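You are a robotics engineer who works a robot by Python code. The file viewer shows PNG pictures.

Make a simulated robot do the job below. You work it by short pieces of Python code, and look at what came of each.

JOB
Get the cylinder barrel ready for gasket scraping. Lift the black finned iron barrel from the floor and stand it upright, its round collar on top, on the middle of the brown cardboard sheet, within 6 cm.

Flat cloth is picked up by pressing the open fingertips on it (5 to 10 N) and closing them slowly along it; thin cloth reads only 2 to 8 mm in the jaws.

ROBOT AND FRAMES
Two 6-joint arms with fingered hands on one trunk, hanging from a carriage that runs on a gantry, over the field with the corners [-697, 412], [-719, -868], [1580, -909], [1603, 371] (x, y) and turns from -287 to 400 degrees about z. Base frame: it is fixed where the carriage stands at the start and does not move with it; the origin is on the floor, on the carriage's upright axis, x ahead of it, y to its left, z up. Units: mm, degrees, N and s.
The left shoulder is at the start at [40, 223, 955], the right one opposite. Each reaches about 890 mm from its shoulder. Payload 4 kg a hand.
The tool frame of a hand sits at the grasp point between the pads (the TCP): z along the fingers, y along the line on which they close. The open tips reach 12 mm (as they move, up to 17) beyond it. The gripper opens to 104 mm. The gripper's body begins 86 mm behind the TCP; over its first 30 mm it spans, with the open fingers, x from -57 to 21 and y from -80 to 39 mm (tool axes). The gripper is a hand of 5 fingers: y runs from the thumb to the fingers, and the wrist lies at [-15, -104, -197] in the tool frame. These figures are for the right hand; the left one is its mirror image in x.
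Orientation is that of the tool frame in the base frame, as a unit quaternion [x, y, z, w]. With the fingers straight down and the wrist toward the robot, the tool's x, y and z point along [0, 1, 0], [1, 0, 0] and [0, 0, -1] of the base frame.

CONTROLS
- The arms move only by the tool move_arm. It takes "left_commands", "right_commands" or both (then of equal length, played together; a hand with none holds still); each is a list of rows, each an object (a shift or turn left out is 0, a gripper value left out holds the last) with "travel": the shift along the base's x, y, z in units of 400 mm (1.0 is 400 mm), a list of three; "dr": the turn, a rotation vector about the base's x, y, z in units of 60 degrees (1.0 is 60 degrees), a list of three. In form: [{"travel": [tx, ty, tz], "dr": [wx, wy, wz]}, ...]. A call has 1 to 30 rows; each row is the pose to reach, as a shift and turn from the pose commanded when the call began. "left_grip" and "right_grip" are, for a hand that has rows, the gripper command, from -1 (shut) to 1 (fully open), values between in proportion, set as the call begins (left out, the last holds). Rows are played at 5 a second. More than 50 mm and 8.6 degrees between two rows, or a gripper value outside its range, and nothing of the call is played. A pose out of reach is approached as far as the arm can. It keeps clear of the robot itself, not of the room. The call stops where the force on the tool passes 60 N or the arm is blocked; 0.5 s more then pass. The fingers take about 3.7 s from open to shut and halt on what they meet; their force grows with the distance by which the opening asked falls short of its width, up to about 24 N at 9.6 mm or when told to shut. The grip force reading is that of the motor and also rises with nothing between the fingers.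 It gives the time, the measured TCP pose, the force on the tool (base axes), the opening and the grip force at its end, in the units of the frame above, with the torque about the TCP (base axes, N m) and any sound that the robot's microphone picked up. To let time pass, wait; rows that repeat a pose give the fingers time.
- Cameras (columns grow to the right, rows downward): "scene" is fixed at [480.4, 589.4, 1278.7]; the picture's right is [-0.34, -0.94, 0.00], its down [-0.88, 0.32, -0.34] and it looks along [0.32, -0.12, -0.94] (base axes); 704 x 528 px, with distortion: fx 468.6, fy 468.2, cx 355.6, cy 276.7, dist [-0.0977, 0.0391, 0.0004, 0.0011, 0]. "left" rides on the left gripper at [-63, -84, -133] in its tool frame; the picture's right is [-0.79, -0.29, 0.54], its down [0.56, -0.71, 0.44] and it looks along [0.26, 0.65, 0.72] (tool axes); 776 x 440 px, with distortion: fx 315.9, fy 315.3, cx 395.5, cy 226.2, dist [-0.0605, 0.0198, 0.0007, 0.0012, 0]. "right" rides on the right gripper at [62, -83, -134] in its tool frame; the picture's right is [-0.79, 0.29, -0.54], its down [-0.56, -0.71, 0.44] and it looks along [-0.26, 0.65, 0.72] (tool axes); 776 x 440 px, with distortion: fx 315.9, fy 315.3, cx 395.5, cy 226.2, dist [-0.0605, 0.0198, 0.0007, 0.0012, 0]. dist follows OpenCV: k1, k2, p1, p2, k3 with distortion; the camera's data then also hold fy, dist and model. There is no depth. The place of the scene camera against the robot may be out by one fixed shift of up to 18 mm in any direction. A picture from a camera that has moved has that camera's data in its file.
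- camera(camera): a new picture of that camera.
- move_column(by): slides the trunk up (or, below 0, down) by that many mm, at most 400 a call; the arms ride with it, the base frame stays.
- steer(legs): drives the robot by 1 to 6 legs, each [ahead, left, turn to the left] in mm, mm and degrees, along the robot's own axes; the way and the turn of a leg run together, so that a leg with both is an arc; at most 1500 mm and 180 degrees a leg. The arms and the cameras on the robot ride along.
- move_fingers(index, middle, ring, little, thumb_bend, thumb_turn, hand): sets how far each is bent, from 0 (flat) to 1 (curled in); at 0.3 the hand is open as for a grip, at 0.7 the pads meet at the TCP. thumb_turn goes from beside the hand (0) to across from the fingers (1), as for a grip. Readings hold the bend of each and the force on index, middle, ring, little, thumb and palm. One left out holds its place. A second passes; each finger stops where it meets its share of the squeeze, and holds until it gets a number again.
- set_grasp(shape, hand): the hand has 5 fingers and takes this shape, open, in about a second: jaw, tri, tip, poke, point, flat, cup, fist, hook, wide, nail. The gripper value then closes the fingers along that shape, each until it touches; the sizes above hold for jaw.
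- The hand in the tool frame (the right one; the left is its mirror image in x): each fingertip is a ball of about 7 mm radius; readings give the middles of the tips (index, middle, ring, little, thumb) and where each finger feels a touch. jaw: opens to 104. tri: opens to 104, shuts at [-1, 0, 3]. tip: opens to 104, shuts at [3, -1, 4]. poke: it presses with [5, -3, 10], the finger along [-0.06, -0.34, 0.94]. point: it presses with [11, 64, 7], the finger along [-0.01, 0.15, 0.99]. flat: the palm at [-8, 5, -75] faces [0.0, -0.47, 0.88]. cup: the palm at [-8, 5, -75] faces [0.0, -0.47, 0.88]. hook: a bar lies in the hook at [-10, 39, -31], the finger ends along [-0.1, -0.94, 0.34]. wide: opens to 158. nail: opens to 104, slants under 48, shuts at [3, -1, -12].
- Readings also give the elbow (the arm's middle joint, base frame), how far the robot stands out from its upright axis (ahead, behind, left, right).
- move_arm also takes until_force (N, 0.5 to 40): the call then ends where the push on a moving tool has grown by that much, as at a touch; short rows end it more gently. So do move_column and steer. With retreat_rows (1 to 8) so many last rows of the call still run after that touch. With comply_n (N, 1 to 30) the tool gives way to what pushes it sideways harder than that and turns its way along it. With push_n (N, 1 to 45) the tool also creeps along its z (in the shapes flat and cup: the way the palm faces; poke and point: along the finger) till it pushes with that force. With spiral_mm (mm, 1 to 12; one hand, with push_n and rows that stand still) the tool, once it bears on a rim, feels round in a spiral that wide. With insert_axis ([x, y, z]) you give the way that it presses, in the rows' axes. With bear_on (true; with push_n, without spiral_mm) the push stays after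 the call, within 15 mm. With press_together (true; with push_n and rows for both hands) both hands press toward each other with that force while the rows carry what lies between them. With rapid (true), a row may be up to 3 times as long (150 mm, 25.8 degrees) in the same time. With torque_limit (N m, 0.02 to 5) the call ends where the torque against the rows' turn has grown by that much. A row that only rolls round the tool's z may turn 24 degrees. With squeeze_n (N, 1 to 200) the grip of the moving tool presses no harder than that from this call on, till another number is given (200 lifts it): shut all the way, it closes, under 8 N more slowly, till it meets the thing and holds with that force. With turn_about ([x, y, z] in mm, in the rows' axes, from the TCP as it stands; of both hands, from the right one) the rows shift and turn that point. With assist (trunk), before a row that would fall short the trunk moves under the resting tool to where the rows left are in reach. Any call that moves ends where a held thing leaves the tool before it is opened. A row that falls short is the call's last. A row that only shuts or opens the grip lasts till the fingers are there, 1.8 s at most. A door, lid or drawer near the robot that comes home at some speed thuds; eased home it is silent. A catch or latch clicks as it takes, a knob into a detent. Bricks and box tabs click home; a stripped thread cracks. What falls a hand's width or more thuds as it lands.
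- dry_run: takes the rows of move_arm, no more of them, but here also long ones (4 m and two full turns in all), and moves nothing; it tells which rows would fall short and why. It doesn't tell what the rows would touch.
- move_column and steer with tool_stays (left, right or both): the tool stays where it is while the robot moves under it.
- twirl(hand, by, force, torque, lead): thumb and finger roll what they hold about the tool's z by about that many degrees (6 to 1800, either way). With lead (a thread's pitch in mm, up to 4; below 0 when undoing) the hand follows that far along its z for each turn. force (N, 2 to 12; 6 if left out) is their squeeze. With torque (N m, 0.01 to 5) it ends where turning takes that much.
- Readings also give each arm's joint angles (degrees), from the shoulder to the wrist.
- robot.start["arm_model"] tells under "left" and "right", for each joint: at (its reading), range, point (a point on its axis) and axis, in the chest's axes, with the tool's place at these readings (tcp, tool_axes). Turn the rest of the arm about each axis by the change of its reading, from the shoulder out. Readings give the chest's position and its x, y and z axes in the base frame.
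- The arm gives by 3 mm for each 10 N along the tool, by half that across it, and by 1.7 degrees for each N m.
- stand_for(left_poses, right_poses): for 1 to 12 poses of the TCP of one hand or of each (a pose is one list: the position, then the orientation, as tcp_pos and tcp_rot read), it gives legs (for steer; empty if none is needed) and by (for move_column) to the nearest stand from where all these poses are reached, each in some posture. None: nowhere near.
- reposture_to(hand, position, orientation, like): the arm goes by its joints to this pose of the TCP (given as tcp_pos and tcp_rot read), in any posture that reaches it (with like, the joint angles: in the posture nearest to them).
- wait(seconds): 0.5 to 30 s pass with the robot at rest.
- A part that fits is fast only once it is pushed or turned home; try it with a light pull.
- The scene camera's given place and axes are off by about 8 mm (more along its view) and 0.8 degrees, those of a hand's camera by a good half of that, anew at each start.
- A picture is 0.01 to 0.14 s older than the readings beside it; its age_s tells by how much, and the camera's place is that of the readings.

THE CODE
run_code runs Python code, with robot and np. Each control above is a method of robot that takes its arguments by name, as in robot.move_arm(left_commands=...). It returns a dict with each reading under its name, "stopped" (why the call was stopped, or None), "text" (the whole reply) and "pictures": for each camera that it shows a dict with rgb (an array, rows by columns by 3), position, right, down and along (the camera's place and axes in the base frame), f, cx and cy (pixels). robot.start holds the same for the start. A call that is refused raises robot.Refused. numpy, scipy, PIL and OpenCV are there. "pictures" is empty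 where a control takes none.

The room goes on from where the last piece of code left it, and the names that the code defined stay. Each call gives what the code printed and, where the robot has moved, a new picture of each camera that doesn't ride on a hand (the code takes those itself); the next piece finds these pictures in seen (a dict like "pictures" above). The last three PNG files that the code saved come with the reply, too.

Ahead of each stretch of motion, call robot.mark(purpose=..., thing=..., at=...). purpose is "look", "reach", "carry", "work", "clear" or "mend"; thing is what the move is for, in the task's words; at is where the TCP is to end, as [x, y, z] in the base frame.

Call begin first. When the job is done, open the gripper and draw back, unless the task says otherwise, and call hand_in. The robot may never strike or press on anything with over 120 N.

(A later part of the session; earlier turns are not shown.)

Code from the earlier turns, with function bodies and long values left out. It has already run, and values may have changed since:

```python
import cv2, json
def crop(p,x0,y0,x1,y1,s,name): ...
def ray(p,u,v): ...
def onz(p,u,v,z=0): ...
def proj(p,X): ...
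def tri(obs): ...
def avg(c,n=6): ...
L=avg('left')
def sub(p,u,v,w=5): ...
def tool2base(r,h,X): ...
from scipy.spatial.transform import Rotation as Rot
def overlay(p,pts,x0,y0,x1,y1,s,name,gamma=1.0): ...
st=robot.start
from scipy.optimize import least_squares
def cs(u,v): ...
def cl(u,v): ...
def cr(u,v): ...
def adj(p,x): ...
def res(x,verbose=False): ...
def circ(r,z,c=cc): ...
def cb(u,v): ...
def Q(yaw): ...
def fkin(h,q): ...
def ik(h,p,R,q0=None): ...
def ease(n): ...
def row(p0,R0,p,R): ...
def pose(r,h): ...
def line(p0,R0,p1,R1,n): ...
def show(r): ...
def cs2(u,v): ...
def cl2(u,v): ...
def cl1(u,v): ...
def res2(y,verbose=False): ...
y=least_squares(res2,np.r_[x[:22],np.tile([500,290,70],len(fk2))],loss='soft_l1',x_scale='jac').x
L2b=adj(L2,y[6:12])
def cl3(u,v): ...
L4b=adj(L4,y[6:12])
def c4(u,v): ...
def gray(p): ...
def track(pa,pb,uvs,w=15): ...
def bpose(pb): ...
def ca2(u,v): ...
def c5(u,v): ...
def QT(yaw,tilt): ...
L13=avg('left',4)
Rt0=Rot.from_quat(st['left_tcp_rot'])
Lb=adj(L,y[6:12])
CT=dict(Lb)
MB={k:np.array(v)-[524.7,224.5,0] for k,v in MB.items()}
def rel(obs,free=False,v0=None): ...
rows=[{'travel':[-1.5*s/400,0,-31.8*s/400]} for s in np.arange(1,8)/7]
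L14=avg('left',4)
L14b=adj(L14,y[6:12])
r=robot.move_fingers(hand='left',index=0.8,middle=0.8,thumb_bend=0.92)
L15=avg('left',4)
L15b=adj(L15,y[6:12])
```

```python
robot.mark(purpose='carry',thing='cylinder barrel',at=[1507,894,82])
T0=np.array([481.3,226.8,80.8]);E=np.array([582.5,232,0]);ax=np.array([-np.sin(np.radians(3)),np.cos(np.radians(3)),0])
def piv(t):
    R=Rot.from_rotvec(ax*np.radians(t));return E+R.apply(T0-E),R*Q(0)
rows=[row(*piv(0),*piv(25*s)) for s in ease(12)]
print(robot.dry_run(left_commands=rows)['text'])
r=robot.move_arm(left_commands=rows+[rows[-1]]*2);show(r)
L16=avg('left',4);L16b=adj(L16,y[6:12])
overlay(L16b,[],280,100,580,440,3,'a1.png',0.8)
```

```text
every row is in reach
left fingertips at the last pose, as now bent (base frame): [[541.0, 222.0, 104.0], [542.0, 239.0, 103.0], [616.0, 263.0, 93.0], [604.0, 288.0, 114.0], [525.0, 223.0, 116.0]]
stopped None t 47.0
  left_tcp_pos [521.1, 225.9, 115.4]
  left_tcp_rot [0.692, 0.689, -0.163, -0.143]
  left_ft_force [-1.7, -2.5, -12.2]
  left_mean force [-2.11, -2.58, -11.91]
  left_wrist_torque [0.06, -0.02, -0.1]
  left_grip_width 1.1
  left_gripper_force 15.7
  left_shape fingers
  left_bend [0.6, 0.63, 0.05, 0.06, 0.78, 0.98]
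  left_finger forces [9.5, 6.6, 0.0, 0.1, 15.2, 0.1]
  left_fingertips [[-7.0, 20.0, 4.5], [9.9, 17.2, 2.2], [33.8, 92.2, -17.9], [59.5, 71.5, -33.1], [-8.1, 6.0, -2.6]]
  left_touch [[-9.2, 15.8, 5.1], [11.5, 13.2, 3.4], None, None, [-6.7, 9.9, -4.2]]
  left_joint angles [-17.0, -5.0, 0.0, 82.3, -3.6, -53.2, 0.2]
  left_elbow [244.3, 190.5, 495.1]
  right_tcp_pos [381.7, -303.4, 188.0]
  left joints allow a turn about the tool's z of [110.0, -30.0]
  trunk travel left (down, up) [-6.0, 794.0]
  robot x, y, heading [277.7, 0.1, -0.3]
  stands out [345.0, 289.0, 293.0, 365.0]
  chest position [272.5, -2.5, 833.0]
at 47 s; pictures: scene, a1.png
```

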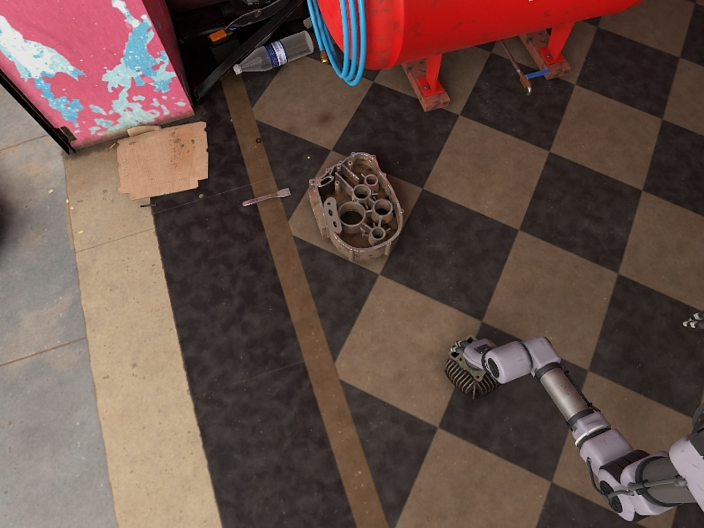

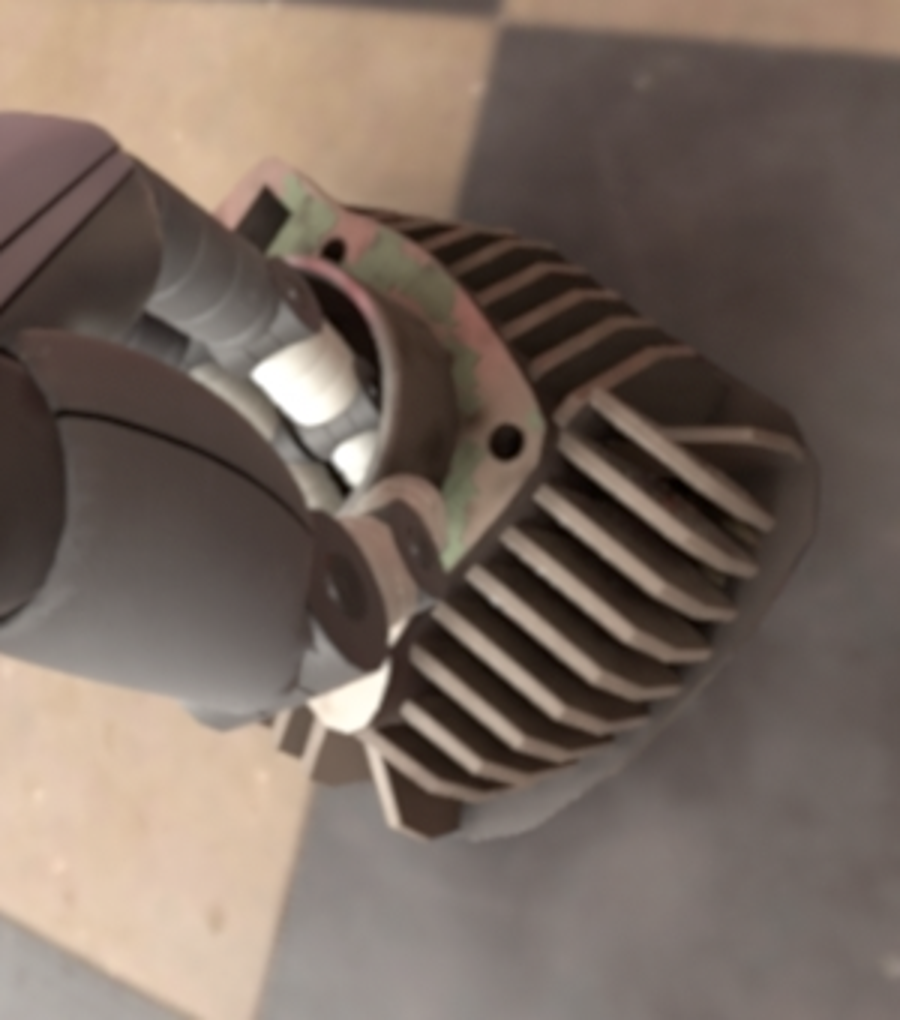

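```python
for k,v in dict(F1=(474.9,251.6,61.4),F2=(479.9,241.1,65.2),F3=(483,231.8,63.7),F4=(482.8,221.9,64.8),F5=(483.4,211.6,63.5),F6=(483.6,201.6,64.9)).items(): MB[k]=np.array(v)-[524.7,224.5,0]
# lower fin ends from views L2 and L4 (barrel at the same place)
for k,a_,b_ in [('G8',ca2(975,236),c4(856,722)),('G7',ca2(932,298),c4(822,770)),('G6',ca2(882,352),c4(781,808)),('G5',ca2(827,402),c4(745,845))]:
    X,e=tri([(L2b,*a_),(L4b,*b_)]);MB[k]=X-[524.7,224.5,0];print(k,MB[k],e)
o16=dict(h2=c5(506,442),h3=c5(333,250),slotR=c5(268,186),F6=c5(543,490),F5=c5(510,535),F4=c5(474,573),F3=c5(440,610),F2=c5(418,652),F1=c5(408,706),G8=c5(771,526),G7=c5(753,570),G6=c5(733,613),G5=c5(708,653))
o15=dict(h2=c5(505,467),slotR=c5(350,182),F6=c5(530,528),F5=c5(485,564),G8=c5(766,640),G7=c5(735,682),G6=c5(704,718),G5=c5(668,750))
def world(v,r):
    p,R=pose(r,'left');Rb=R*Q(0).inv()*Rot.from_rotvec(np.radians(v[3:]))
    return p+R.apply(v[:3])+Rb.apply([0,0,-72.5]),Rb
print('L15',rel(o15,True))
v16,e=rel(o16,True);print('L16',v16,e)
pb,Rb=world(v16,r);print('base centre',pb,'rot',np.degrees(Rb.as_rotvec()),'axis',Rb.apply([0,0,100]))
for X in [(61,-34,0),(58,48,0),(72,24,0),(40,72,0),(40,-55,0),(-72,-45,0),(-72,50,0),(0,75,0),(0,-66,0)]: print(X,pb+Rb.apply(X))
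S3=avg('scene',5);overlay(adj(S3,y[:6]),[],425,320,525,420,9,'a1.png',0.7)
```

```text
G8 [-62.  -44.6   3.1] [np.float64(0.764145078498794), np.float64(0.7641450784988647)]
G7 [-66.8 -34.3   3.3] [np.float64(0.8322275013461922), np.float64(0.8322275013462098)]
G6 [-69.9 -23.9   3.7] [np.float64(0.595917161980951), np.float64(0.5959171619808572)]
G5 [-72.5 -13.7   2.2] [np.float64(1.0266077148315769), np.float64(1.0266077148315298)]
L15 (array([-2.3, 42.9,  8.5,  0.6, -1.6,  1.3]), np.float64(1.4267552389329126))
L16 [  0.7  41.2   7.   -6.  -11.3  12.4] 1.1823854226842627
base centre [539.2 218.   21.5] rot [-4.8 13.7 13.4] axis [22.5 11.  96.8]
(61, -34, 0) [604.9 198.4   8.4]
(58, 48, 0) [582.5 277.2   4.7]
(72, 24, 0) [601.5 257.    2.6]
(40, 72, 0) [559.8 296.6   7.7]
(40, -55, 0) [590.1 173.4  14.7]
(-72, -45, 0) [481.9 158.6  41.6]
(-72, 50, 0) [459.2 250.7  36.3]
(0, 75, 0) [521.3 290.7  17.4]
(0, -66, 0) [554.9 154.   25.1]
at 47 s; pictures: a1.png
```

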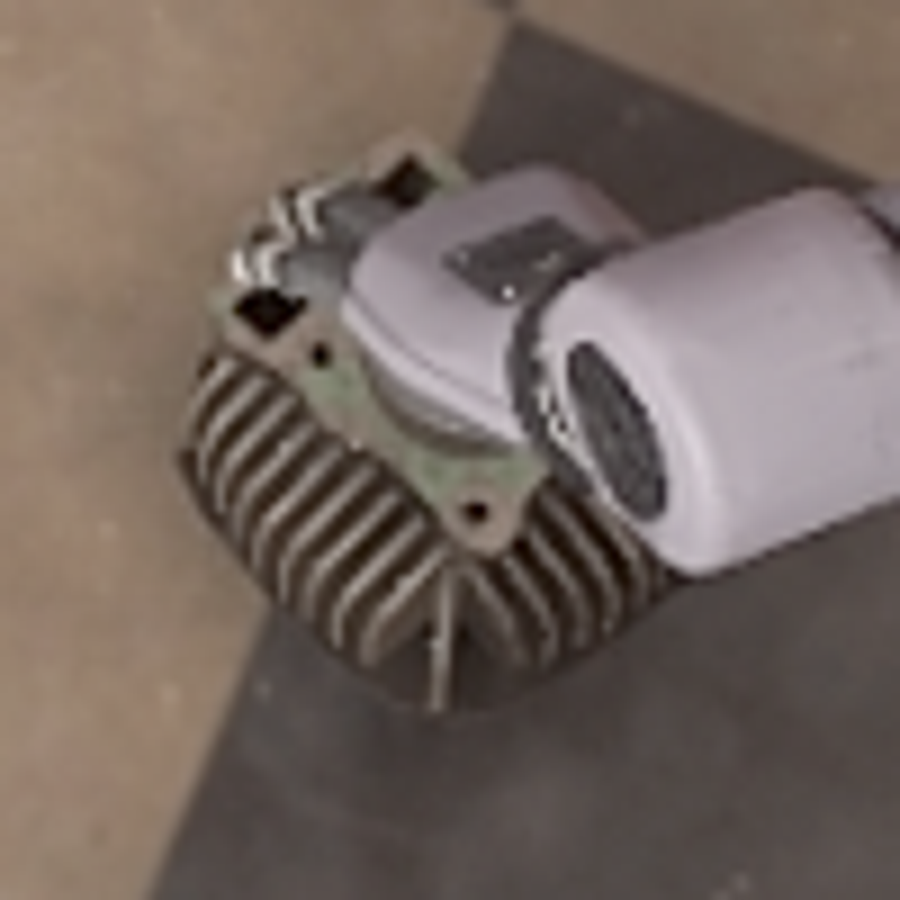

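```python
r=robot.move_fingers(hand='left',index=0.85,middle=0.85,thumb_bend=0.95);show(r)
```

```text
stopped None t 47.9
  left_tcp_pos [519.7, 225.3, 115.4]
  left_tcp_rot [0.693, 0.688, -0.164, -0.143]
  left_ft_force [-4.0, -3.1, -8.8]
  left_mean force [-3.68, -3.39, -9.08]
  left_wrist_torque [-0.06, -0.07, -0.18]
  left_grip_width 2.6
  left_gripper_force 15.1
  left_shape fingers
  left_bend [0.58, 0.63, 0.05, 0.06, 0.79, 0.97]
  left_finger forces [6.5, 7.3, 0.0, 0.0, 16.0, 0.0]
  left_fingertips [[-7.5, 19.5, 6.3], [9.6, 17.7, 3.0], [33.8, 92.2, -17.9], [59.5, 71.5, -33.1], [-8.6, 4.3, -2.8]]
  left_touch [[-9.8, 16.9, 6.9], [10.4, 12.8, 5.1], None, None, [-7.9, 11.1, -4.1]]
  left_joint angles [-17.1, -5.0, 0.0, 82.5, -3.5, -53.3, 0.0]
  left_elbow [244.3, 190.5, 495.1]
  right_tcp_pos [381.3, -303.8, 187.9]
  trunk travel left (down, up) [-6.0, 794.0]
  robot x, y, heading [277.7, 0.1, -0.2]
  stands out [344.0, 290.0, 292.0, 365.0]
  chest position [272.1, -2.7, 833.1]
at 48 s; pictures: scene
```

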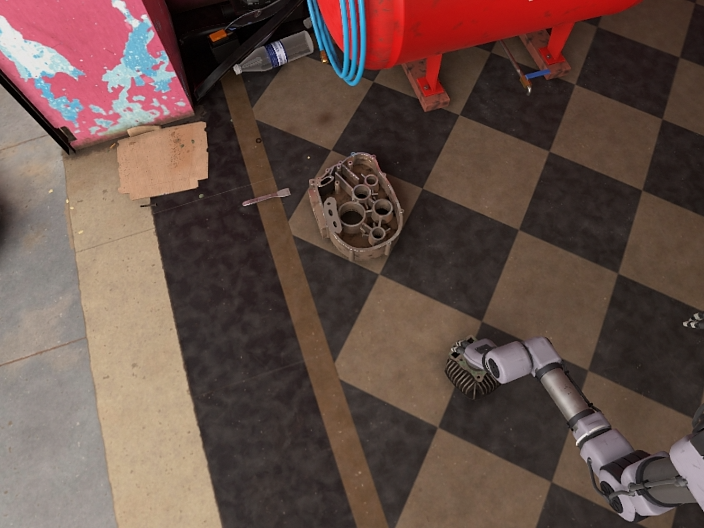

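```python
robot.mark(purpose='mend',thing='cylinder barrel, eased flat for a deeper hold',at=[496,214,83])
pa,Ra_=piv(25)
rows=[]
for s in ease(8):
    p,R=piv(25*(1-s));rows.append(row(pa,Ra_,p+np.array([14,-12,2.5])*s,R))
print(robot.dry_run(left_commands=rows)['text'])
r=robot.move_arm(left_commands=rows);show(r)
L17=avg('left',4);L17b=adj(L17,y[6:12])
overlay(L17b,[],280,100,580,440,3,'a1.png',0.8)
```

```text
every row is in reach
left fingertips at the last pose, as now bent (base frame): [[515.0, 208.0, 77.0], [513.0, 225.0, 80.0], [587.0, 249.0, 101.0], [567.0, 274.0, 116.0], [500.0, 206.0, 86.0]]
stopped None t 49.8
  left_tcp_pos [495.8, 213.8, 87.2]
  left_tcp_rot [0.71, 0.704, 0.003, -0.001]
  left_ft_force [-1.9, -2.1, -2.1]
  left_wrist_torque [0.09, -0.1, -0.17]
  left_grip_width 2.0
  left_gripper_force 15.9
  left_shape fingers
  left_bend [0.58, 0.63, 0.05, 0.06, 0.82, 0.97]
  left_finger forces [7.5, 8.9, 0.1, 0.1, 16.1, 0.1]
  left_fingertips [[-7.5, 19.5, 6.3], [10.1, 17.2, 2.7], [33.8, 92.2, -17.9], [59.5, 71.5, -33.1], [-10.7, 7.5, -5.6]]
  left_touch [[-10.2, 17.0, 6.3], [11.5, 13.3, 3.0], None, None, [-7.7, 11.4, -5.3]]
  left_joint angles [-27.4, -6.5, 0.0, 71.3, -23.5, -7.2, 16.9]
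  left_elbow [185.0, 187.7, 514.5]
  right_tcp_pos [383.7, -300.3, 188.7]
  left joints allow a turn about the tool's z of [0.0, 0.0]
  trunk travel left (down, up) [-6.0, 794.0]
  robot x, y, heading [277.7, 0.1, -0.2]
  stands out [323.0, 288.0, 284.0, 364.0]
  chest position [274.0, -0.8, 833.3]
at 50 s; pictures: scene, a1.png
```

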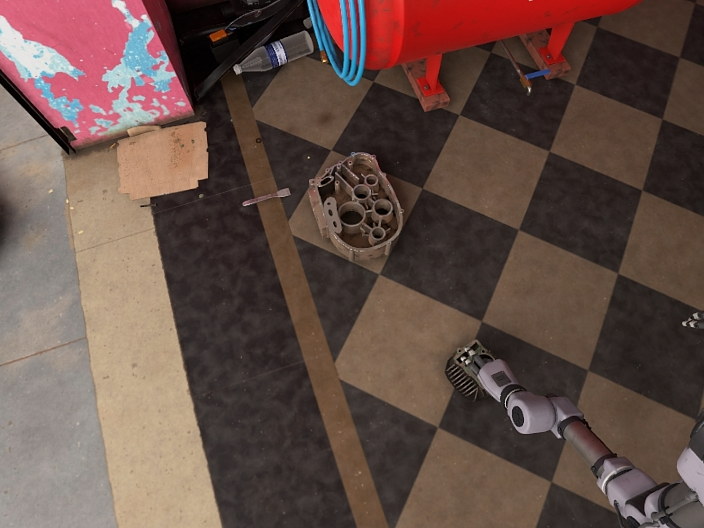

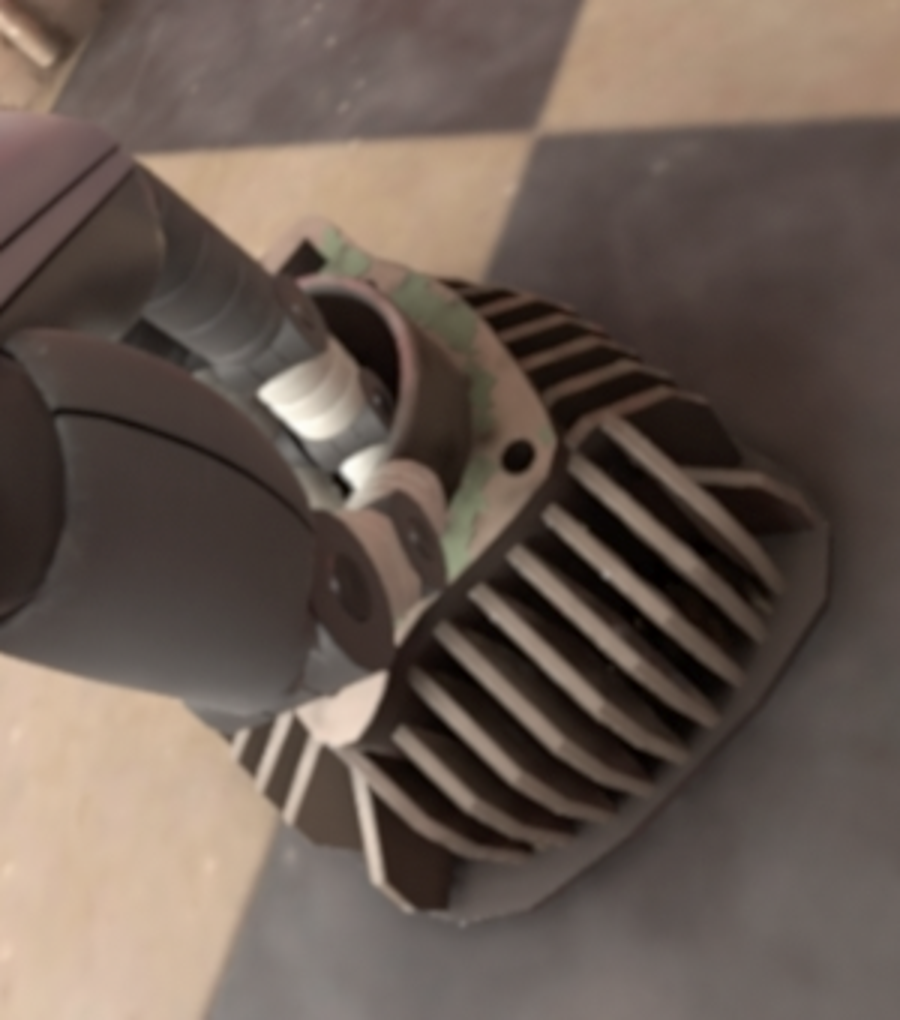

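```python
o17=dict(h2=c5(518,456),slotR=c5(304,239),F6=c5(553,512),F5=c5(516,552),F4=c5(478,591),F3=c5(445,629),F2=c5(418,675),F1=c5(401,733),G8=c5(780,592),G7=c5(761,636),G6=c5(740,682),G5=c5(712,722))
v17,e=rel(o17,True);print(v17,e,world(v17,r)[0])
r=robot.move_fingers(hand='left',index=0.55,middle=0.55,thumb_bend=0.66);show(r)
assert max(r['left_finger forces'])<3
p0,Rl0=pose(r,'left')
r=robot.move_arm(left_commands=line(p0,Rl0,p0+[2,0,30],Rl0,4));show(r)
L18=avg('left',4);L18b=adj(L18,y[6:12])
overlay(L18b,[],280,100,580,440,3,'a1.png',0.8)
```

```text
[ 2.5 39.7 14.5  0.9 -1.8 15. ] 1.6642622360358246 [537.9 217.9   0.4]
stopped None t 50.8
  left_tcp_pos [493.9, 214.6, 83.6]
  left_tcp_rot [0.707, 0.708, -0.001, 0.0]
  left_ft_force [-0.1, 0.1, -0.2]
  left_mean force [-0.12, -0.22, -0.33]
  left_wrist_torque [0.0, 0.03, 0.02]
  left_grip_width 26.8
  left_gripper_force 0.1
  left_shape fingers
  left_bend [0.55, 0.55, 0.05, 0.06, 0.66, 0.99]
  left_finger forces [0.1, 0.0, 0.1, 0.0, 0.0, 0.0]
  left_fingertips [[-8.3, 25.7, 4.9], [9.9, 27.3, 3.8], [33.8, 92.2, -17.9], [59.5, 71.5, -33.1], [-3.3, -15.3, 4.3]]
  left_joint angles [-27.1, -6.3, 0.0, 70.3, -23.5, -6.6, 17.8]
  left_elbow [187.1, 186.0, 514.8]
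  right_tcp_pos [384.9, -299.8, 188.0]
  trunk travel left (down, up) [-6.0, 794.0]
  robot x, y, heading [277.7, 0.1, -0.2]
  stands out [322.0, 287.0, 284.0, 363.0]
  chest position [274.4, -0.6, 832.3]
stopped None t 52.0
  left_tcp_pos [496.6, 214.7, 114.6]
  left_tcp_rot [0.707, 0.708, -0.001, 0.0]
  left_ft_force [0.6, -0.2, -0.3]
  left_wrist_torque [0.01, 0.02, -0.01]
  left_grip_width 25.5
  left_gripper_force 0.0
  left_shape fingers
  left_bend [0.55, 0.55, 0.05, 0.06, 0.44, 0.99]
  left_finger forces [0.1, 0.1, 0.0, 0.1, 0.0, 0.0]
  left_fingertips [[-8.3, 25.7, 4.9], [9.9, 27.3, 3.8], [33.8, 92.2, -17.9], [59.5, 71.5, -33.1], [-4.1, -14.0, 3.2]]
  left_joint angles [-30.8, -7.6, 0.0, 82.0, -11.6, -14.4, 4.3]
  left_elbow [166.8, 179.3, 521.0]
  right_tcp_pos [384.9, -300.0, 188.1]
  left joints allow a turn about the tool's z of [0.0, 0.0]
  trunk travel left (down, up) [-6.0, 794.0]
  robot x, y, heading [277.7, 0.1, -0.2]
  stands out [323.0, 288.0, 285.0, 363.0]
  chest position [274.4, -0.7, 832.3]
at 52 s; pictures: scene, a1.png
```

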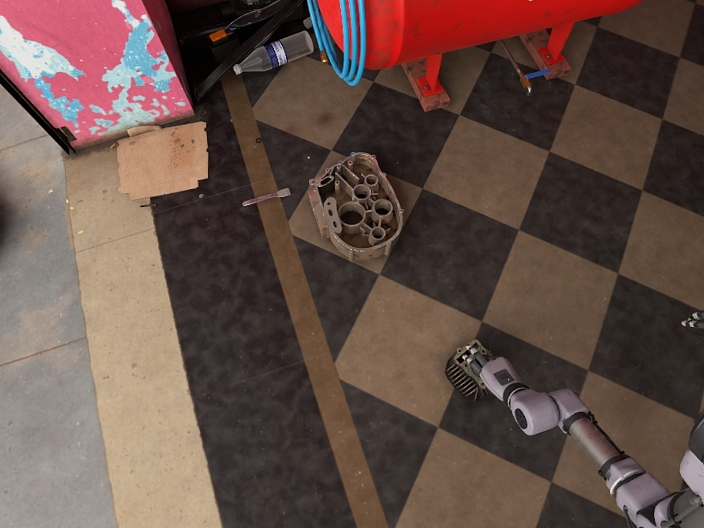

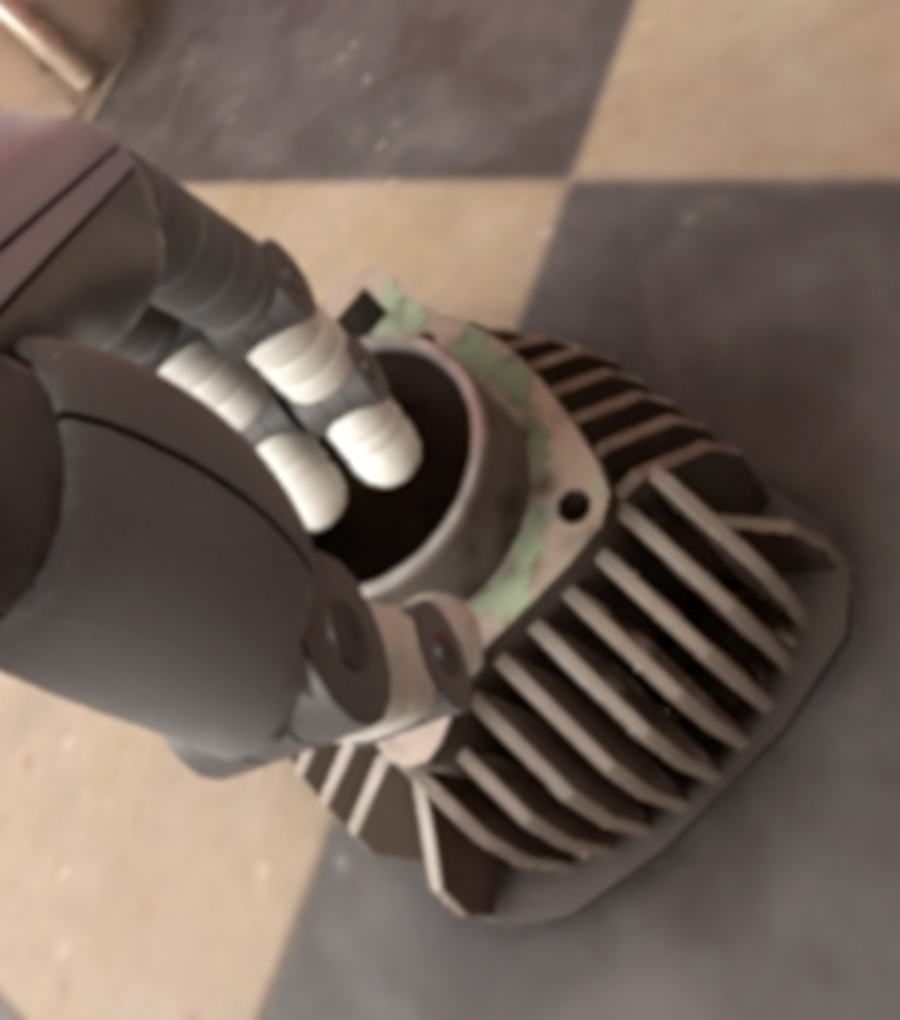

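```python
o18=dict(h2=c5(574,506),slotR=c5(364,289),F6=c5(603,557),F5=c5(571,594),F4=c5(537,628),F3=c5(505,662),F2=c5(480,703),F1=c5(467,756),G8=c5(803,622),G7=c5(789,666),G6=c5(769,708),G5=c5(743,744))
v18,e=rel(o18);print(v18,e);vv=v18+[3,-1.5,0,0,0,0];C=world(vv,r)[0];print(C)
YAW=8
T1=C+Rot.from_euler('z',YAW,degrees=True).apply([-28,-10.1,0]);T1[2]=112
p0,Rl0=pose(r,'left')
rows=line(p0,Rl0,T1,Q(YAW),10)
ax=Rot.from_euler('z',12,degrees=True).apply([0,1,0]);E=C+Rot.from_euler('z',12,degrees=True).apply([67,0,0]);E[2]=0
T2=T1.copy();T2[2]=72
def piv(t):
    R=Rot.from_rotvec(ax*np.radians(t));return E+R.apply(T2-E),R*Q(YAW)
print(robot.dry_run(left_commands=[rows[-1]]+[row(p0,Rl0,*piv(t)) for t in range(0,56,5)])['text'])
robot.mark(purpose='mend',thing='cylinder barrel, three fingers in its bore',at=[float(v) for v in T2])
r=robot.move_arm(left_commands=rows,left_grip=-0.33);show(r)
L19=avg('left',4);L19b=adj(L19,y[6:12])
overlay(L19b,[],280,100,580,440,3,'a1.png',0.8)
```

```text
[ 3.  40.2 43.6  0.1 -0.4 14.7] 2.7579342164097227
[535.6 220.8  -1.5]
left hand would fall short: row 3, 4, 5, 6, 7 (row 3: the arm can't take that pose from this posture; short by 9.0 mm and 4.0 degrees; another posture of the arm reaches the last pose; with assist the robot looks for a place from which the rows are in reach)
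left fingertips at the last pose, as now bent (base frame): [[620.0, 220.0, 95.0], [618.0, 238.0, 93.0], [669.0, 269.0, 52.0], [666.0, 295.0, 75.0], [598.0, 223.0, 128.0]]
stopped None t 54.2
  left_tcp_pos [510.0, 206.5, 111.0]
  left_tcp_rot [0.658, 0.753, -0.001, 0.001]
  left_ft_force [0.0, 0.5, 0.0]
  left_wrist_torque [0.01, -0.02, 0.0]
  left_grip_width 35.2
  left_gripper_force 0.1
  left_shape jaw
  left_bend [0.57, 0.57, 0.56, 0.57, 0.57, 1.0]
  left_finger forces [0.1, 0.0, 0.1, 0.1, 0.0, 0.0]
  left_fingertips [[-8.3, 23.5, 3.9], [10.3, 24.4, 4.1], [27.9, 25.0, 0.3], [48.6, 24.7, -12.2], [0.2, -26.2, 3.8]]
  left_joint angles [-28.8, -8.1, 0.0, 74.3, -45.2, -11.2, 43.4]
  left_elbow [178.0, 176.0, 520.5]
  right_tcp_pos [385.0, -299.9, 188.1]
  left joints allow a turn about the tool's z of [0.0, 0.0]
  trunk travel left (down, up) [-6.0, 794.0]
  robot x, y, heading [277.7, 0.1, -0.2]
  stands out [296.0, 288.0, 286.0, 363.0]
  chest position [274.4, -0.6, 832.3]
at 54 s; pictures: scene, a1.png
```

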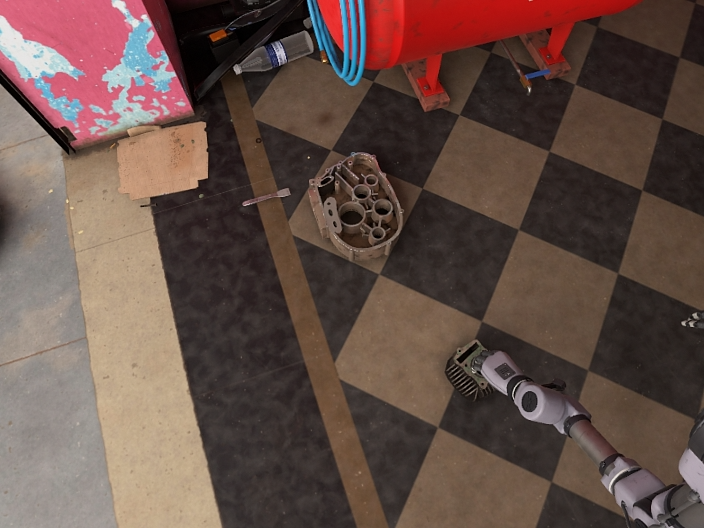

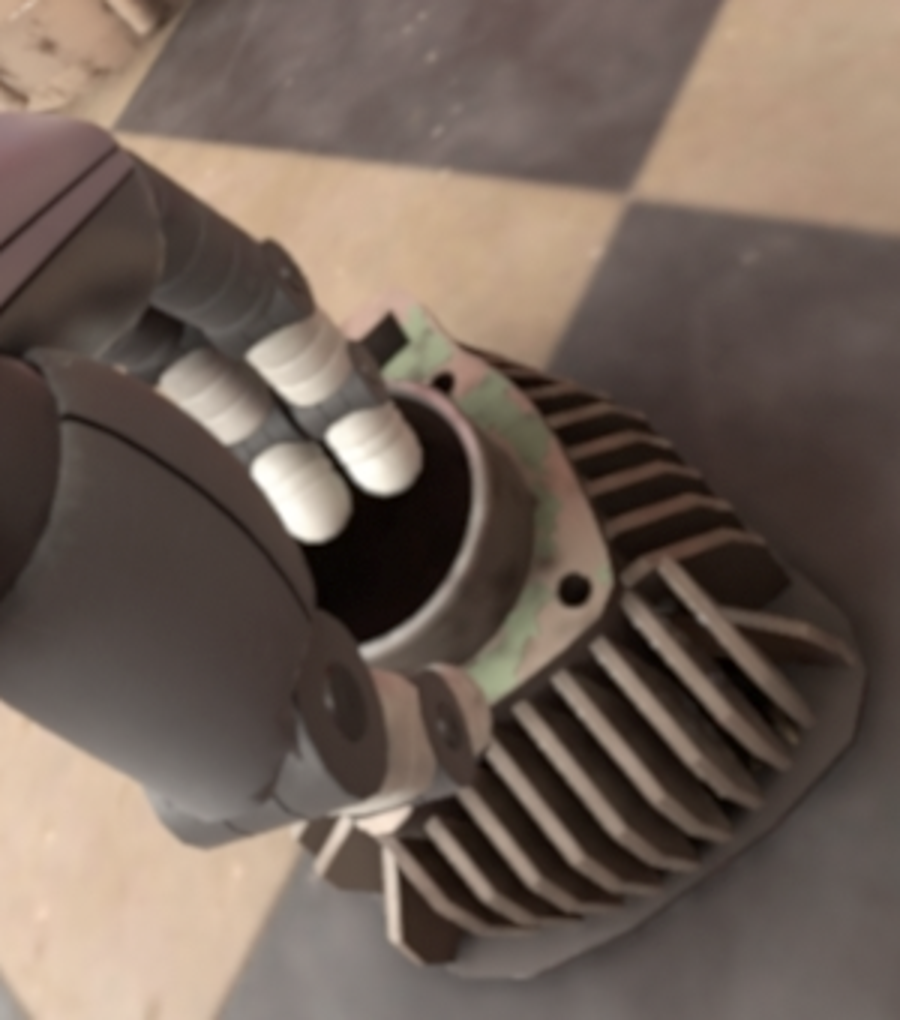

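```python
o19=dict(h2=c5(574,590),h3=c5(442,384),slotR=c5(391,313),F6=c5(600,644),F5=c5(562,679),F4=c5(524,710),F1=c5(436,823),G8=c5(812,722),G7=c5(787,764),G6=c5(758,801),G5=c5(727,838))
v19,e=rel(o19);print(v19,e,rel({k:o19[k] for k in('h2','h3','slotR','F6','F5','F4','F1')}))
Tc=T1.copy();Rc=Q(YAW)
for yaw,tl in [(8,0),(8,3),(8,5),(4,0),(4,3),(4,5),(6,4)]:
    R2=QT(yaw,tl)
    # fingertips' middle (9.8,24.3,3) to 4 mm short of the bore axis; thumb centre at z=69
    T2=C+Rot.from_euler('z',yaw,degrees=True).apply([-6,0,0])-R2.apply([9.8,24.3,3]);T2[2]=69-R2.apply([0,-18,3.3])[2]
    def piv(t):
        R=Rot.from_rotvec(ax*np.radians(t));return E+R.apply(T2-E),R*R2
    print(yaw,tl,T2,robot.dry_run(left_commands=[row(Tc,Rc,*piv(t)) for t in list(range(0,51,5))])['text'].split('\n')[0][:120])
    q=np.array(r['left_joint angles'])
    for dz in (25,12,0,-5):
        q,e,_=ik('left',T2+[0,0,dz]-np.array(r['chest position']),R2,q)
        if dz<=0: print('   ',dz,q,round(e,2))
```

```text
[ 6.4 27.7 40.8  0.2 -0.3  6.3] 2.0003722061945837 (array([ 5.1, 25.7, 37.3, -0. , -0. ,  6.7]), np.float64(1.1173577869374185))
8 0 [506.9 206.9  72.3] left hand would fall short: row 2, 3, 4, 5, 6 (row 2: the arm can't take that pose from this posture; short by 9.0 mm an
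    0 [ -24.3    0.7    0.    59.3 -109.8   -4.7  116.9] 0.0
    -5 [ -23.5    1.5    0.    58.1 -116.4   -4.5  124.2] 0.0
8 3 [507.1 206.9  71.4] left hand would fall short: row 2 (row 2: the arm can't take that pose from this posture; short by 9.0 mm and 4.0 degree
    0 [-23.5  -4.4   0.   60.3 -68.7  -7.3  71.5] 0.0
    -5 [-22.8  -3.    0.   58.  -79.4  -6.2  83.4] 0.0
8 5 [507.3 207.   70.7] every row is in reach
    0 [-22.9  -6.9   0.   63.5 -45.3 -11.6  45.9] 0.0
    -5 [-22.2  -6.2   0.   60.9 -51.1 -10.1  52.4] 0.0
4 0 [506.  208.9  72.3] left hand would fall short: row 2, 3, 4, 5, 6, 7, 8, 9, 10, 11 (row 2: the arm can't take that pose from this posture; s
    0 [ -24.3    3.4    0.    60.7 -123.    -0.9  129.2] 0.0
    -5 [ -23.5    4.3    0.    60.1 -132.4   -0.4  139.4] 0.0
4 3 [506.2 209.   71.4] every row is in reach
    0 [-23.6  -5.8   0.   62.9 -46.4  -7.4  44.6] 0.0
    -5 [-22.9  -3.6   0.   58.9 -65.9  -4.6  66.1] 0.0
4 5 [506.4 209.   70.7] every row is in reach
    0 [-23.   -7.1   0.   66.2 -30.1 -12.4  27.1] 0.0
    -5 [-22.3  -6.8   0.   63.8 -33.8 -10.9  31.2] 0.0
6 4 [506.7 207.9  71. ] every row is in reach
    0 [-23.2  -6.4   0.   63.2 -45.9  -9.5  45.2] 0.0
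    -5 [-22.6  -5.4   0.   60.3 -54.7  -7.7  55.1] 0.0
at 54 s; pictures: scene
```

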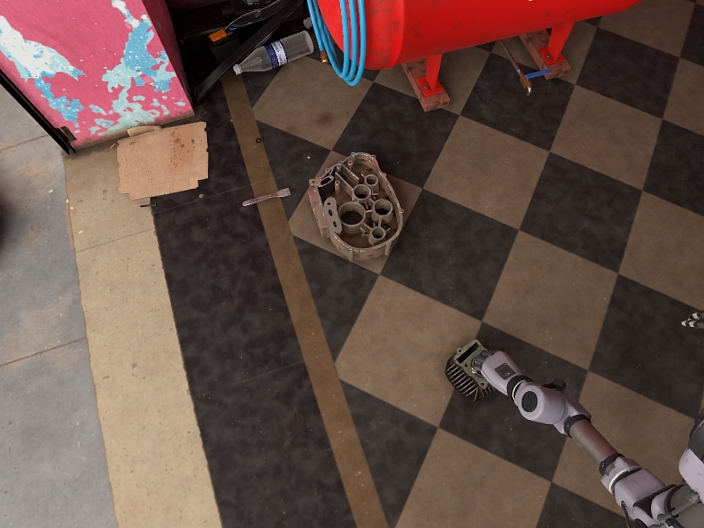

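```python
C=Tc+Rc.apply([9,25.9,38]);print(C)
YAW=6;R2=QT(YAW,5)
def place(u,zt):
    T=C+Rot.from_euler('z',YAW,degrees=True).apply([u,0,0])-R2.apply([9.8,24.3,3]);T[2]=zt-R2.apply([0,-18,3.3])[2];return T
way=[place(-2,103),place(-2,97),place(-3,91),place(-4.5,85),place(-6,79),place(-7,73),place(-7.5,69.5)]
rows=[row(Tc,Rc,(Tc+way[0])/2,QT(7,2.5))]+[row(Tc,Rc,w,R2) for w in way]
d=robot.dry_run(left_commands=rows)['text'];print(d)
assert 'fall short' not in d
r=robot.move_arm(left_commands=rows,until_force=8);show(r)
T2=way[-1];print(T2)
L20=avg('left',4);L20b=adj(L20,y[6:12])
overlay(L20b,[],280,100,580,440,3,'a1.png',0.8)
```

```text
[533.7 219.5  74. ]
every row is in reach
left fingertips at the last pose, as now bent (base frame): [[528.0, 201.0, 64.0], [527.0, 219.0, 64.0], [526.0, 237.0, 68.0], [525.0, 257.0, 80.0], [478.0, 204.0, 69.0]]
stopped stopped in row 8 (left hand): the force on the tool changed by as much as was asked; the commanded pose now lies on the row's line, as far along as the tool got t 56.6
  left_tcp_pos [503.3, 205.0, 77.5]
  left_tcp_rot [0.67, 0.741, -0.029, -0.028]
  left_ft_force [-2.5, -2.4, 2.6]
  left_wrist_torque [0.13, -0.17, -0.02]
  left_grip_width 32.9
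  left_gripper_force 0.2
  left_shape jaw
  left_bend [0.56, 0.57, 0.57, 0.57, 0.58, 1.0]
  left_finger forces [2.9, 0.1, 5.5, 0.1, 0.0, 0.0]
  left_fingertips [[-8.3, 23.5, 3.9], [10.3, 24.4, 4.1], [27.9, 24.3, 0.6], [48.6, 24.7, -12.2], [0.2, -26.2, 3.8]]
  left_touch [[-15.8, 38.1, -20.0], None, [35.7, 42.8, -20.6], None, None]
  left_joint angles [-24.3, -7.6, 0.0, 66.8, -38.5, -12.1, 36.3]
  left_elbow [202.0, 176.2, 511.2]
  right_tcp_pos [383.4, -300.9, 187.5]
  left joints allow a turn about the tool's z of [0.0, 0.0]
  trunk travel left (down, up) [-6.0, 794.0]
  robot x, y, heading [277.7, 0.1, -0.2]
  stands out [291.0, 289.0, 285.0, 364.0]
  chest position [274.8, -0.8, 832.7]
[503.4 206.4  71.2]
at 57 s; pictures: scene, a1.png
```

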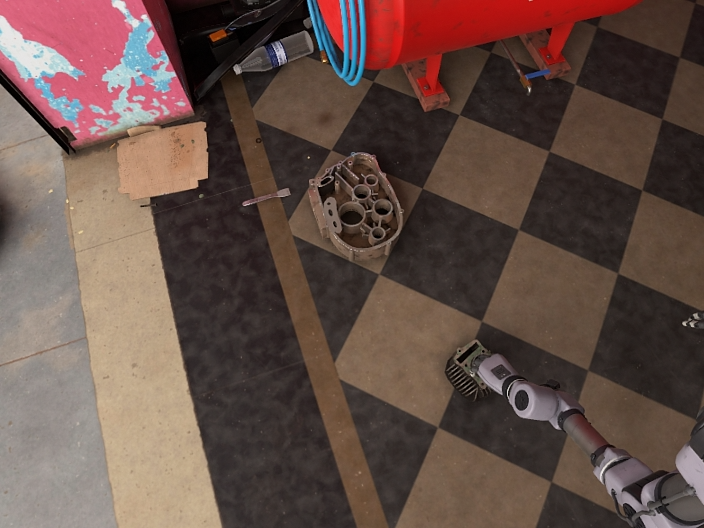

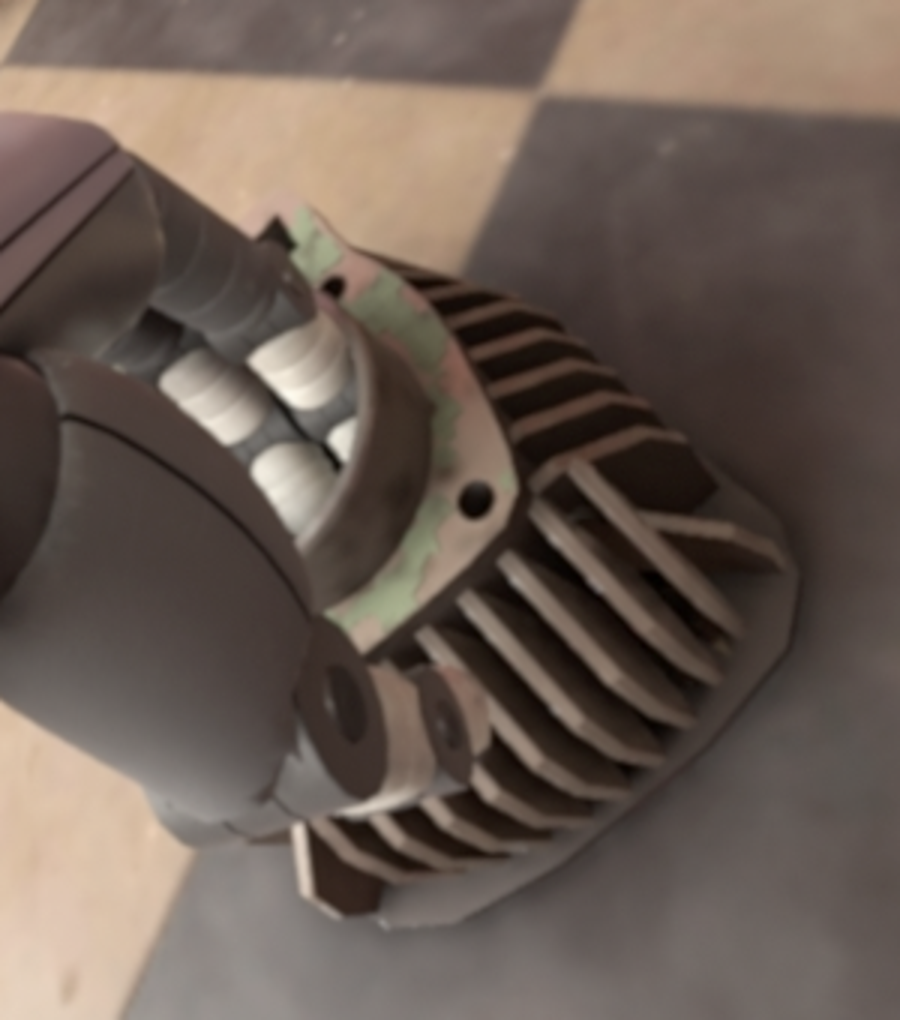

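```python
import re
def cmdpos(r,R):
    t=robot.dry_run(left_commands=[{'travel':[0,0,0]}])['text']
    a=np.array(json.loads(re.search(r'\(base frame\): (\[\[.*?\]\])',t).group(1)))
    return (a-R.apply(r['left_fingertips'])).mean(0)
Tc=cmdpos(r,R2);print(Tc)
T2=np.array([501.3,205.0,70.3])
rows=line(Tc,R2,T2,R2,4)
r=robot.move_arm(left_commands=rows,until_force=16);show(r)
L21=avg('left',4);L21b=adj(L21,y[6:12])
overlay(L21b,[],280,100,580,440,3,'a1.png',0.8)
```

```text
[505.2 206.5  77.3]
stopped None t 57.9
  left_tcp_pos [500.4, 204.3, 73.6]
  left_tcp_rot [0.671, 0.74, -0.027, -0.027]
  left_ft_force [-3.3, -2.0, 5.6]
  left_wrist_torque [0.16, -0.36, 0.04]
  left_grip_width 33.9
  left_gripper_force 0.1
  left_shape jaw
  left_bend [0.56, 0.57, 0.56, 0.57, 0.58, 1.0]
  left_finger forces [5.0, 0.0, 7.2, 0.0, 0.0, 0.0]
  left_fingertips [[-8.2, 24.8, 4.5], [10.3, 24.4, 4.1], [28.0, 25.0, 1.8], [48.6, 24.7, -12.2], [0.2, -26.2, 3.8]]
  left_touch [[-17.2, 40.0, -24.1], None, [37.0, 44.4, -25.4], None, None]
  left_joint angles [-24.2, -7.0, 0.0, 64.5, -44.8, -10.1, 43.1]
  left_elbow [203.9, 184.0, 509.4]
  right_tcp_pos [383.2, -300.8, 187.4]
  left joints allow a turn about the tool's z of [0.0, 0.0]
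  trunk travel left (down, up) [-6.0, 794.0]
  robot x, y, heading [277.7, 0.1, -0.2]
  stands out [288.0, 288.0, 285.0, 363.0]
  chest position [274.9, -0.3, 832.7]
at 58 s; pictures: scene, a1.png
```

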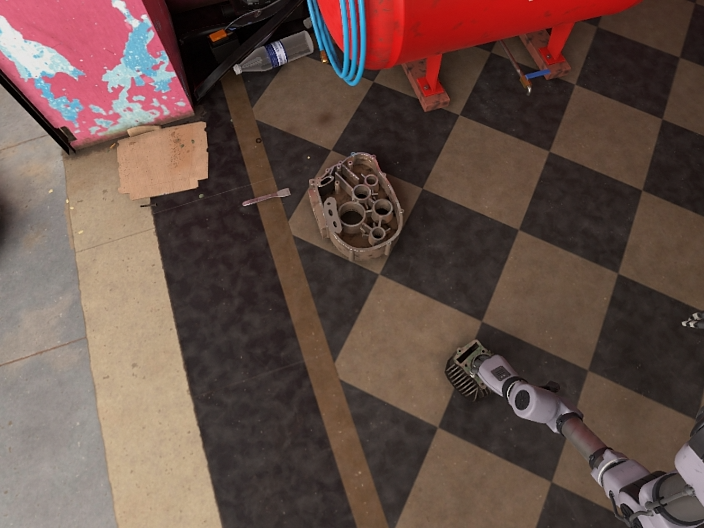

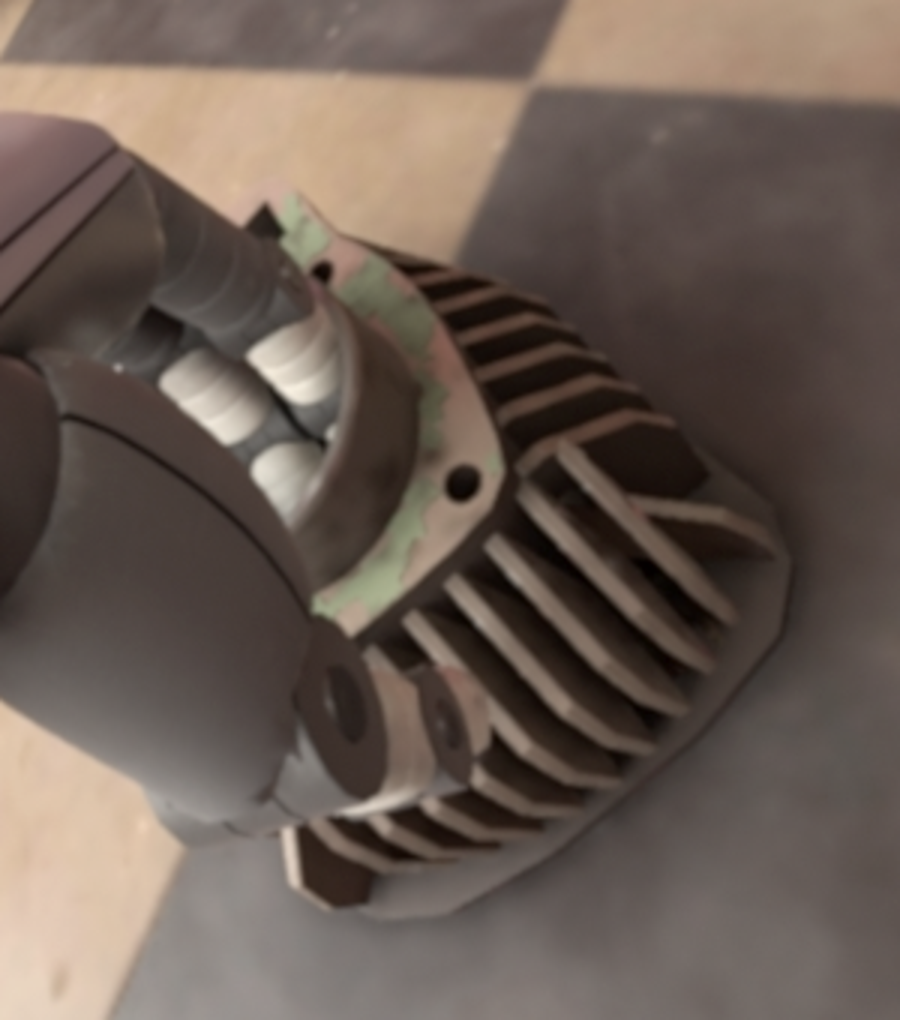

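```python
o21=dict(h2=c5(462,483),h3=c5(320,272),slotR=c5(264,201),F6=c5(494,540),F5=c5(455,581),F4=c5(413,618),F3=c5(373,651))
oG=dict(G8=c5(734,618),G7=c5(710,667),G6=c5(683,711),G5=c5(652,748))
v21,e=rel({**o21,**oG},True);print(v21,e)
def totool(v,X): return (Q(0).inv()*Rot.from_rotvec(np.radians(v[3:]))).apply(np.array(X)-[0,0,72.5])+v[:3]
print('flange near edge in tool',totool(v21,[-42,-3,72.5]))
rw={'travel':[-0.5/400,-0.5/400,-1.5/400]}
r=robot.move_arm(left_commands=[rw]*8,left_grip=-1);show(r)
L22=avg('left',4);L22b=adj(L22,y[6:12])
overlay(L22b,[],280,100,580,440,3,'a1.png',0.8)
```

```text
[ 7.2 35.9 -2.1  0.7 -5.8  8.5] 1.1481075933011198
flange near edge in tool [-1.9 -4.9  2.1]
stopped None t 59.7
  left_tcp_pos [502.7, 204.8, 69.1]
  left_tcp_rot [0.669, 0.742, -0.031, -0.031]
  left_ft_force [3.0, 0.9, 1.8]
  left_mean force [1.57, 0.19, 2.01]
  left_wrist_torque [0.03, -0.03, 0.06]
  left_grip_width 12.2
  left_gripper_force 24.6
  left_shape jaw
  left_bend [0.62, 0.68, 0.62, 0.7, 0.65, 1.0]
  left_finger forces [14.6, 5.2, 4.8, 0.1, 22.6, 0.0]
  left_fingertips [[-7.0, 17.1, 4.0], [10.3, 10.0, 2.9], [27.1, 17.1, -0.6], [45.4, 9.3, -12.6], [0.5, -12.7, 2.4]]
  left_touch [[-10.0, 13.6, 4.3], [9.1, 5.5, 4.8], [29.4, 14.3, 1.2], None, [0.8, -7.8, 3.0]]
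  left_joint angles [-23.4, -6.9, 0.0, 63.2, -44.9, -10.3, 43.6]
  left_elbow [205.4, 176.7, 507.1]
  right_tcp_pos [384.8, -300.0, 187.3]
  left joints allow a turn about the tool's z of [0.0, 0.0]
  trunk travel left (down, up) [-6.0, 794.0]
  robot x, y, heading [277.7, 0.1, -0.2]
  stands out [281.0, 287.0, 285.0, 362.0]
  chest position [275.2, 0.7, 831.6]
at 60 s; pictures: scene, a1.png
```

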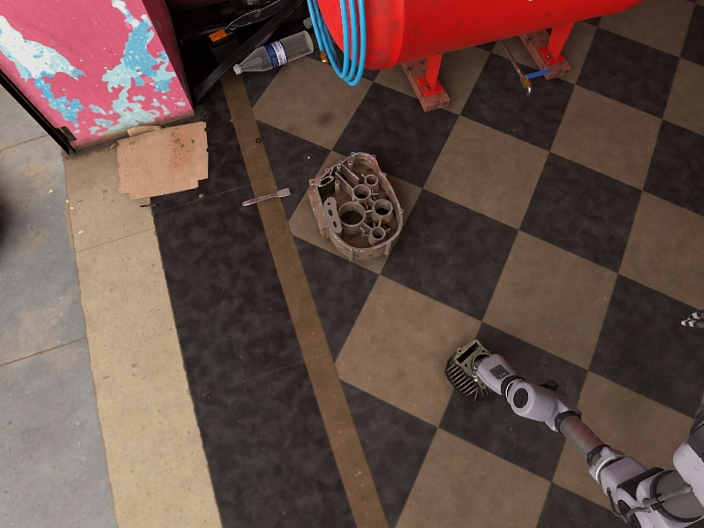

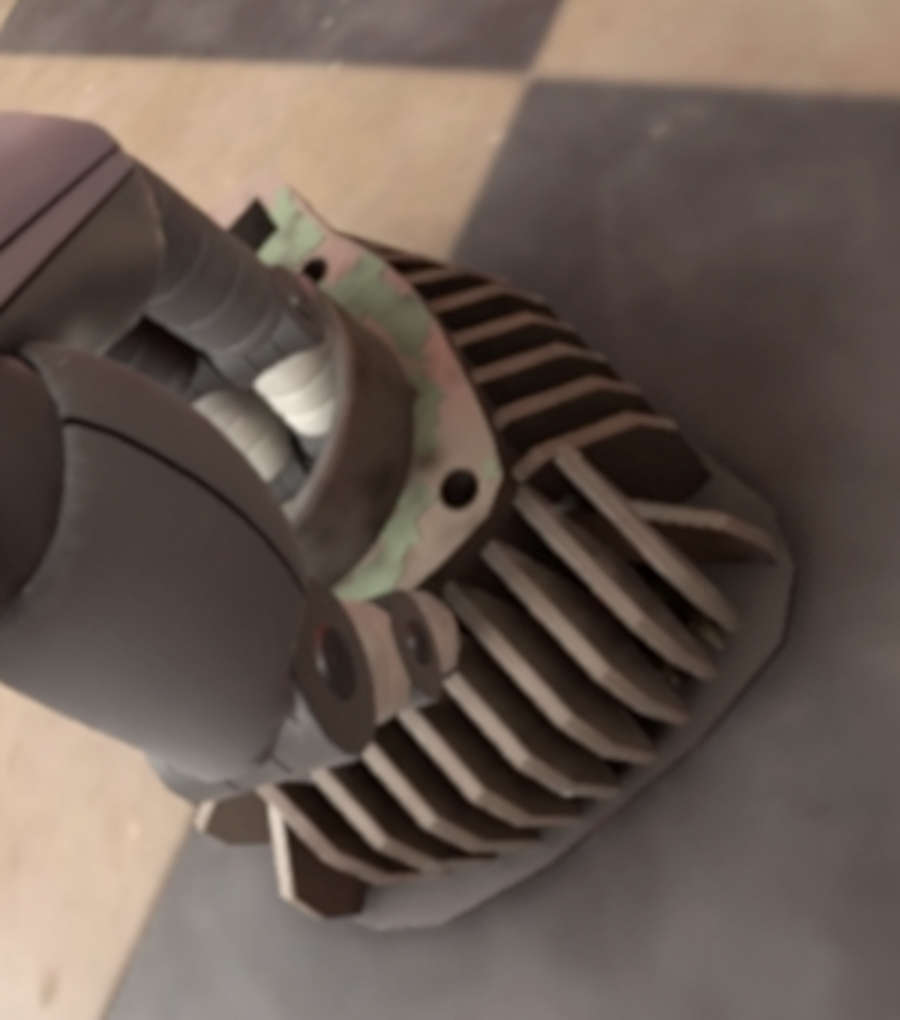

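```python
def retrack(pa,oa,pb,thr=.75):
    t=track(pa,pb,list(oa.values()))
    return {k:(u,v) for k,(u,v,m) in zip(oa,t) if m>thr}
o22=retrack(L21,{k:v for k,v in {**o21,**oG}.items() if k not in('F4','F3','F5')},L22)
v22,e=rel(o22,True);print(list(o22),v22,e,'flange near edge in tool',totool(v22,[-42,-3,72.5]))
# extra points for following the barrel in the hand
def onbarrel(v,uv,z):
    o,d=ray(CT,*uv);R=Q(0).inv()*Rot.from_rotvec(np.radians(v[3:]))
    o=R.inv().apply(o-v[:3])+[0,0,72.5];d=R.inv().apply(d);return o+d*(z-o[2])/d[2]
for k,uv,z in [('F7',c5(523,492),63),('F8',c5(565,452),60),('D',c5(775,558),4)]:
    MB[k]=onbarrel(v22,uv,z);o22[k]=uv;print(k,MB[k])
Tc=cmdpos(r,R2);print(Tc,world(v22+[3,-1.5,0,0,0,0],r)[0])
```

```text
['h2', 'h3', 'slotR', 'F6', 'G8', 'G7', 'G6', 'G5'] [ 7.1 33.5 -6.2  0.8 -5.8  8.3] 0.8427196036723217 flange near edge in tool [-1.9 -7.4 -1.9]
F7 [-36.2 -33.   63. ]
F8 [-34.  -42.9  60. ]
D [-56.2 -59.8   4. ]
[500.8 204.   68.5] [534.6 220.1   0. ]
at 60 s; pictures: scene
```

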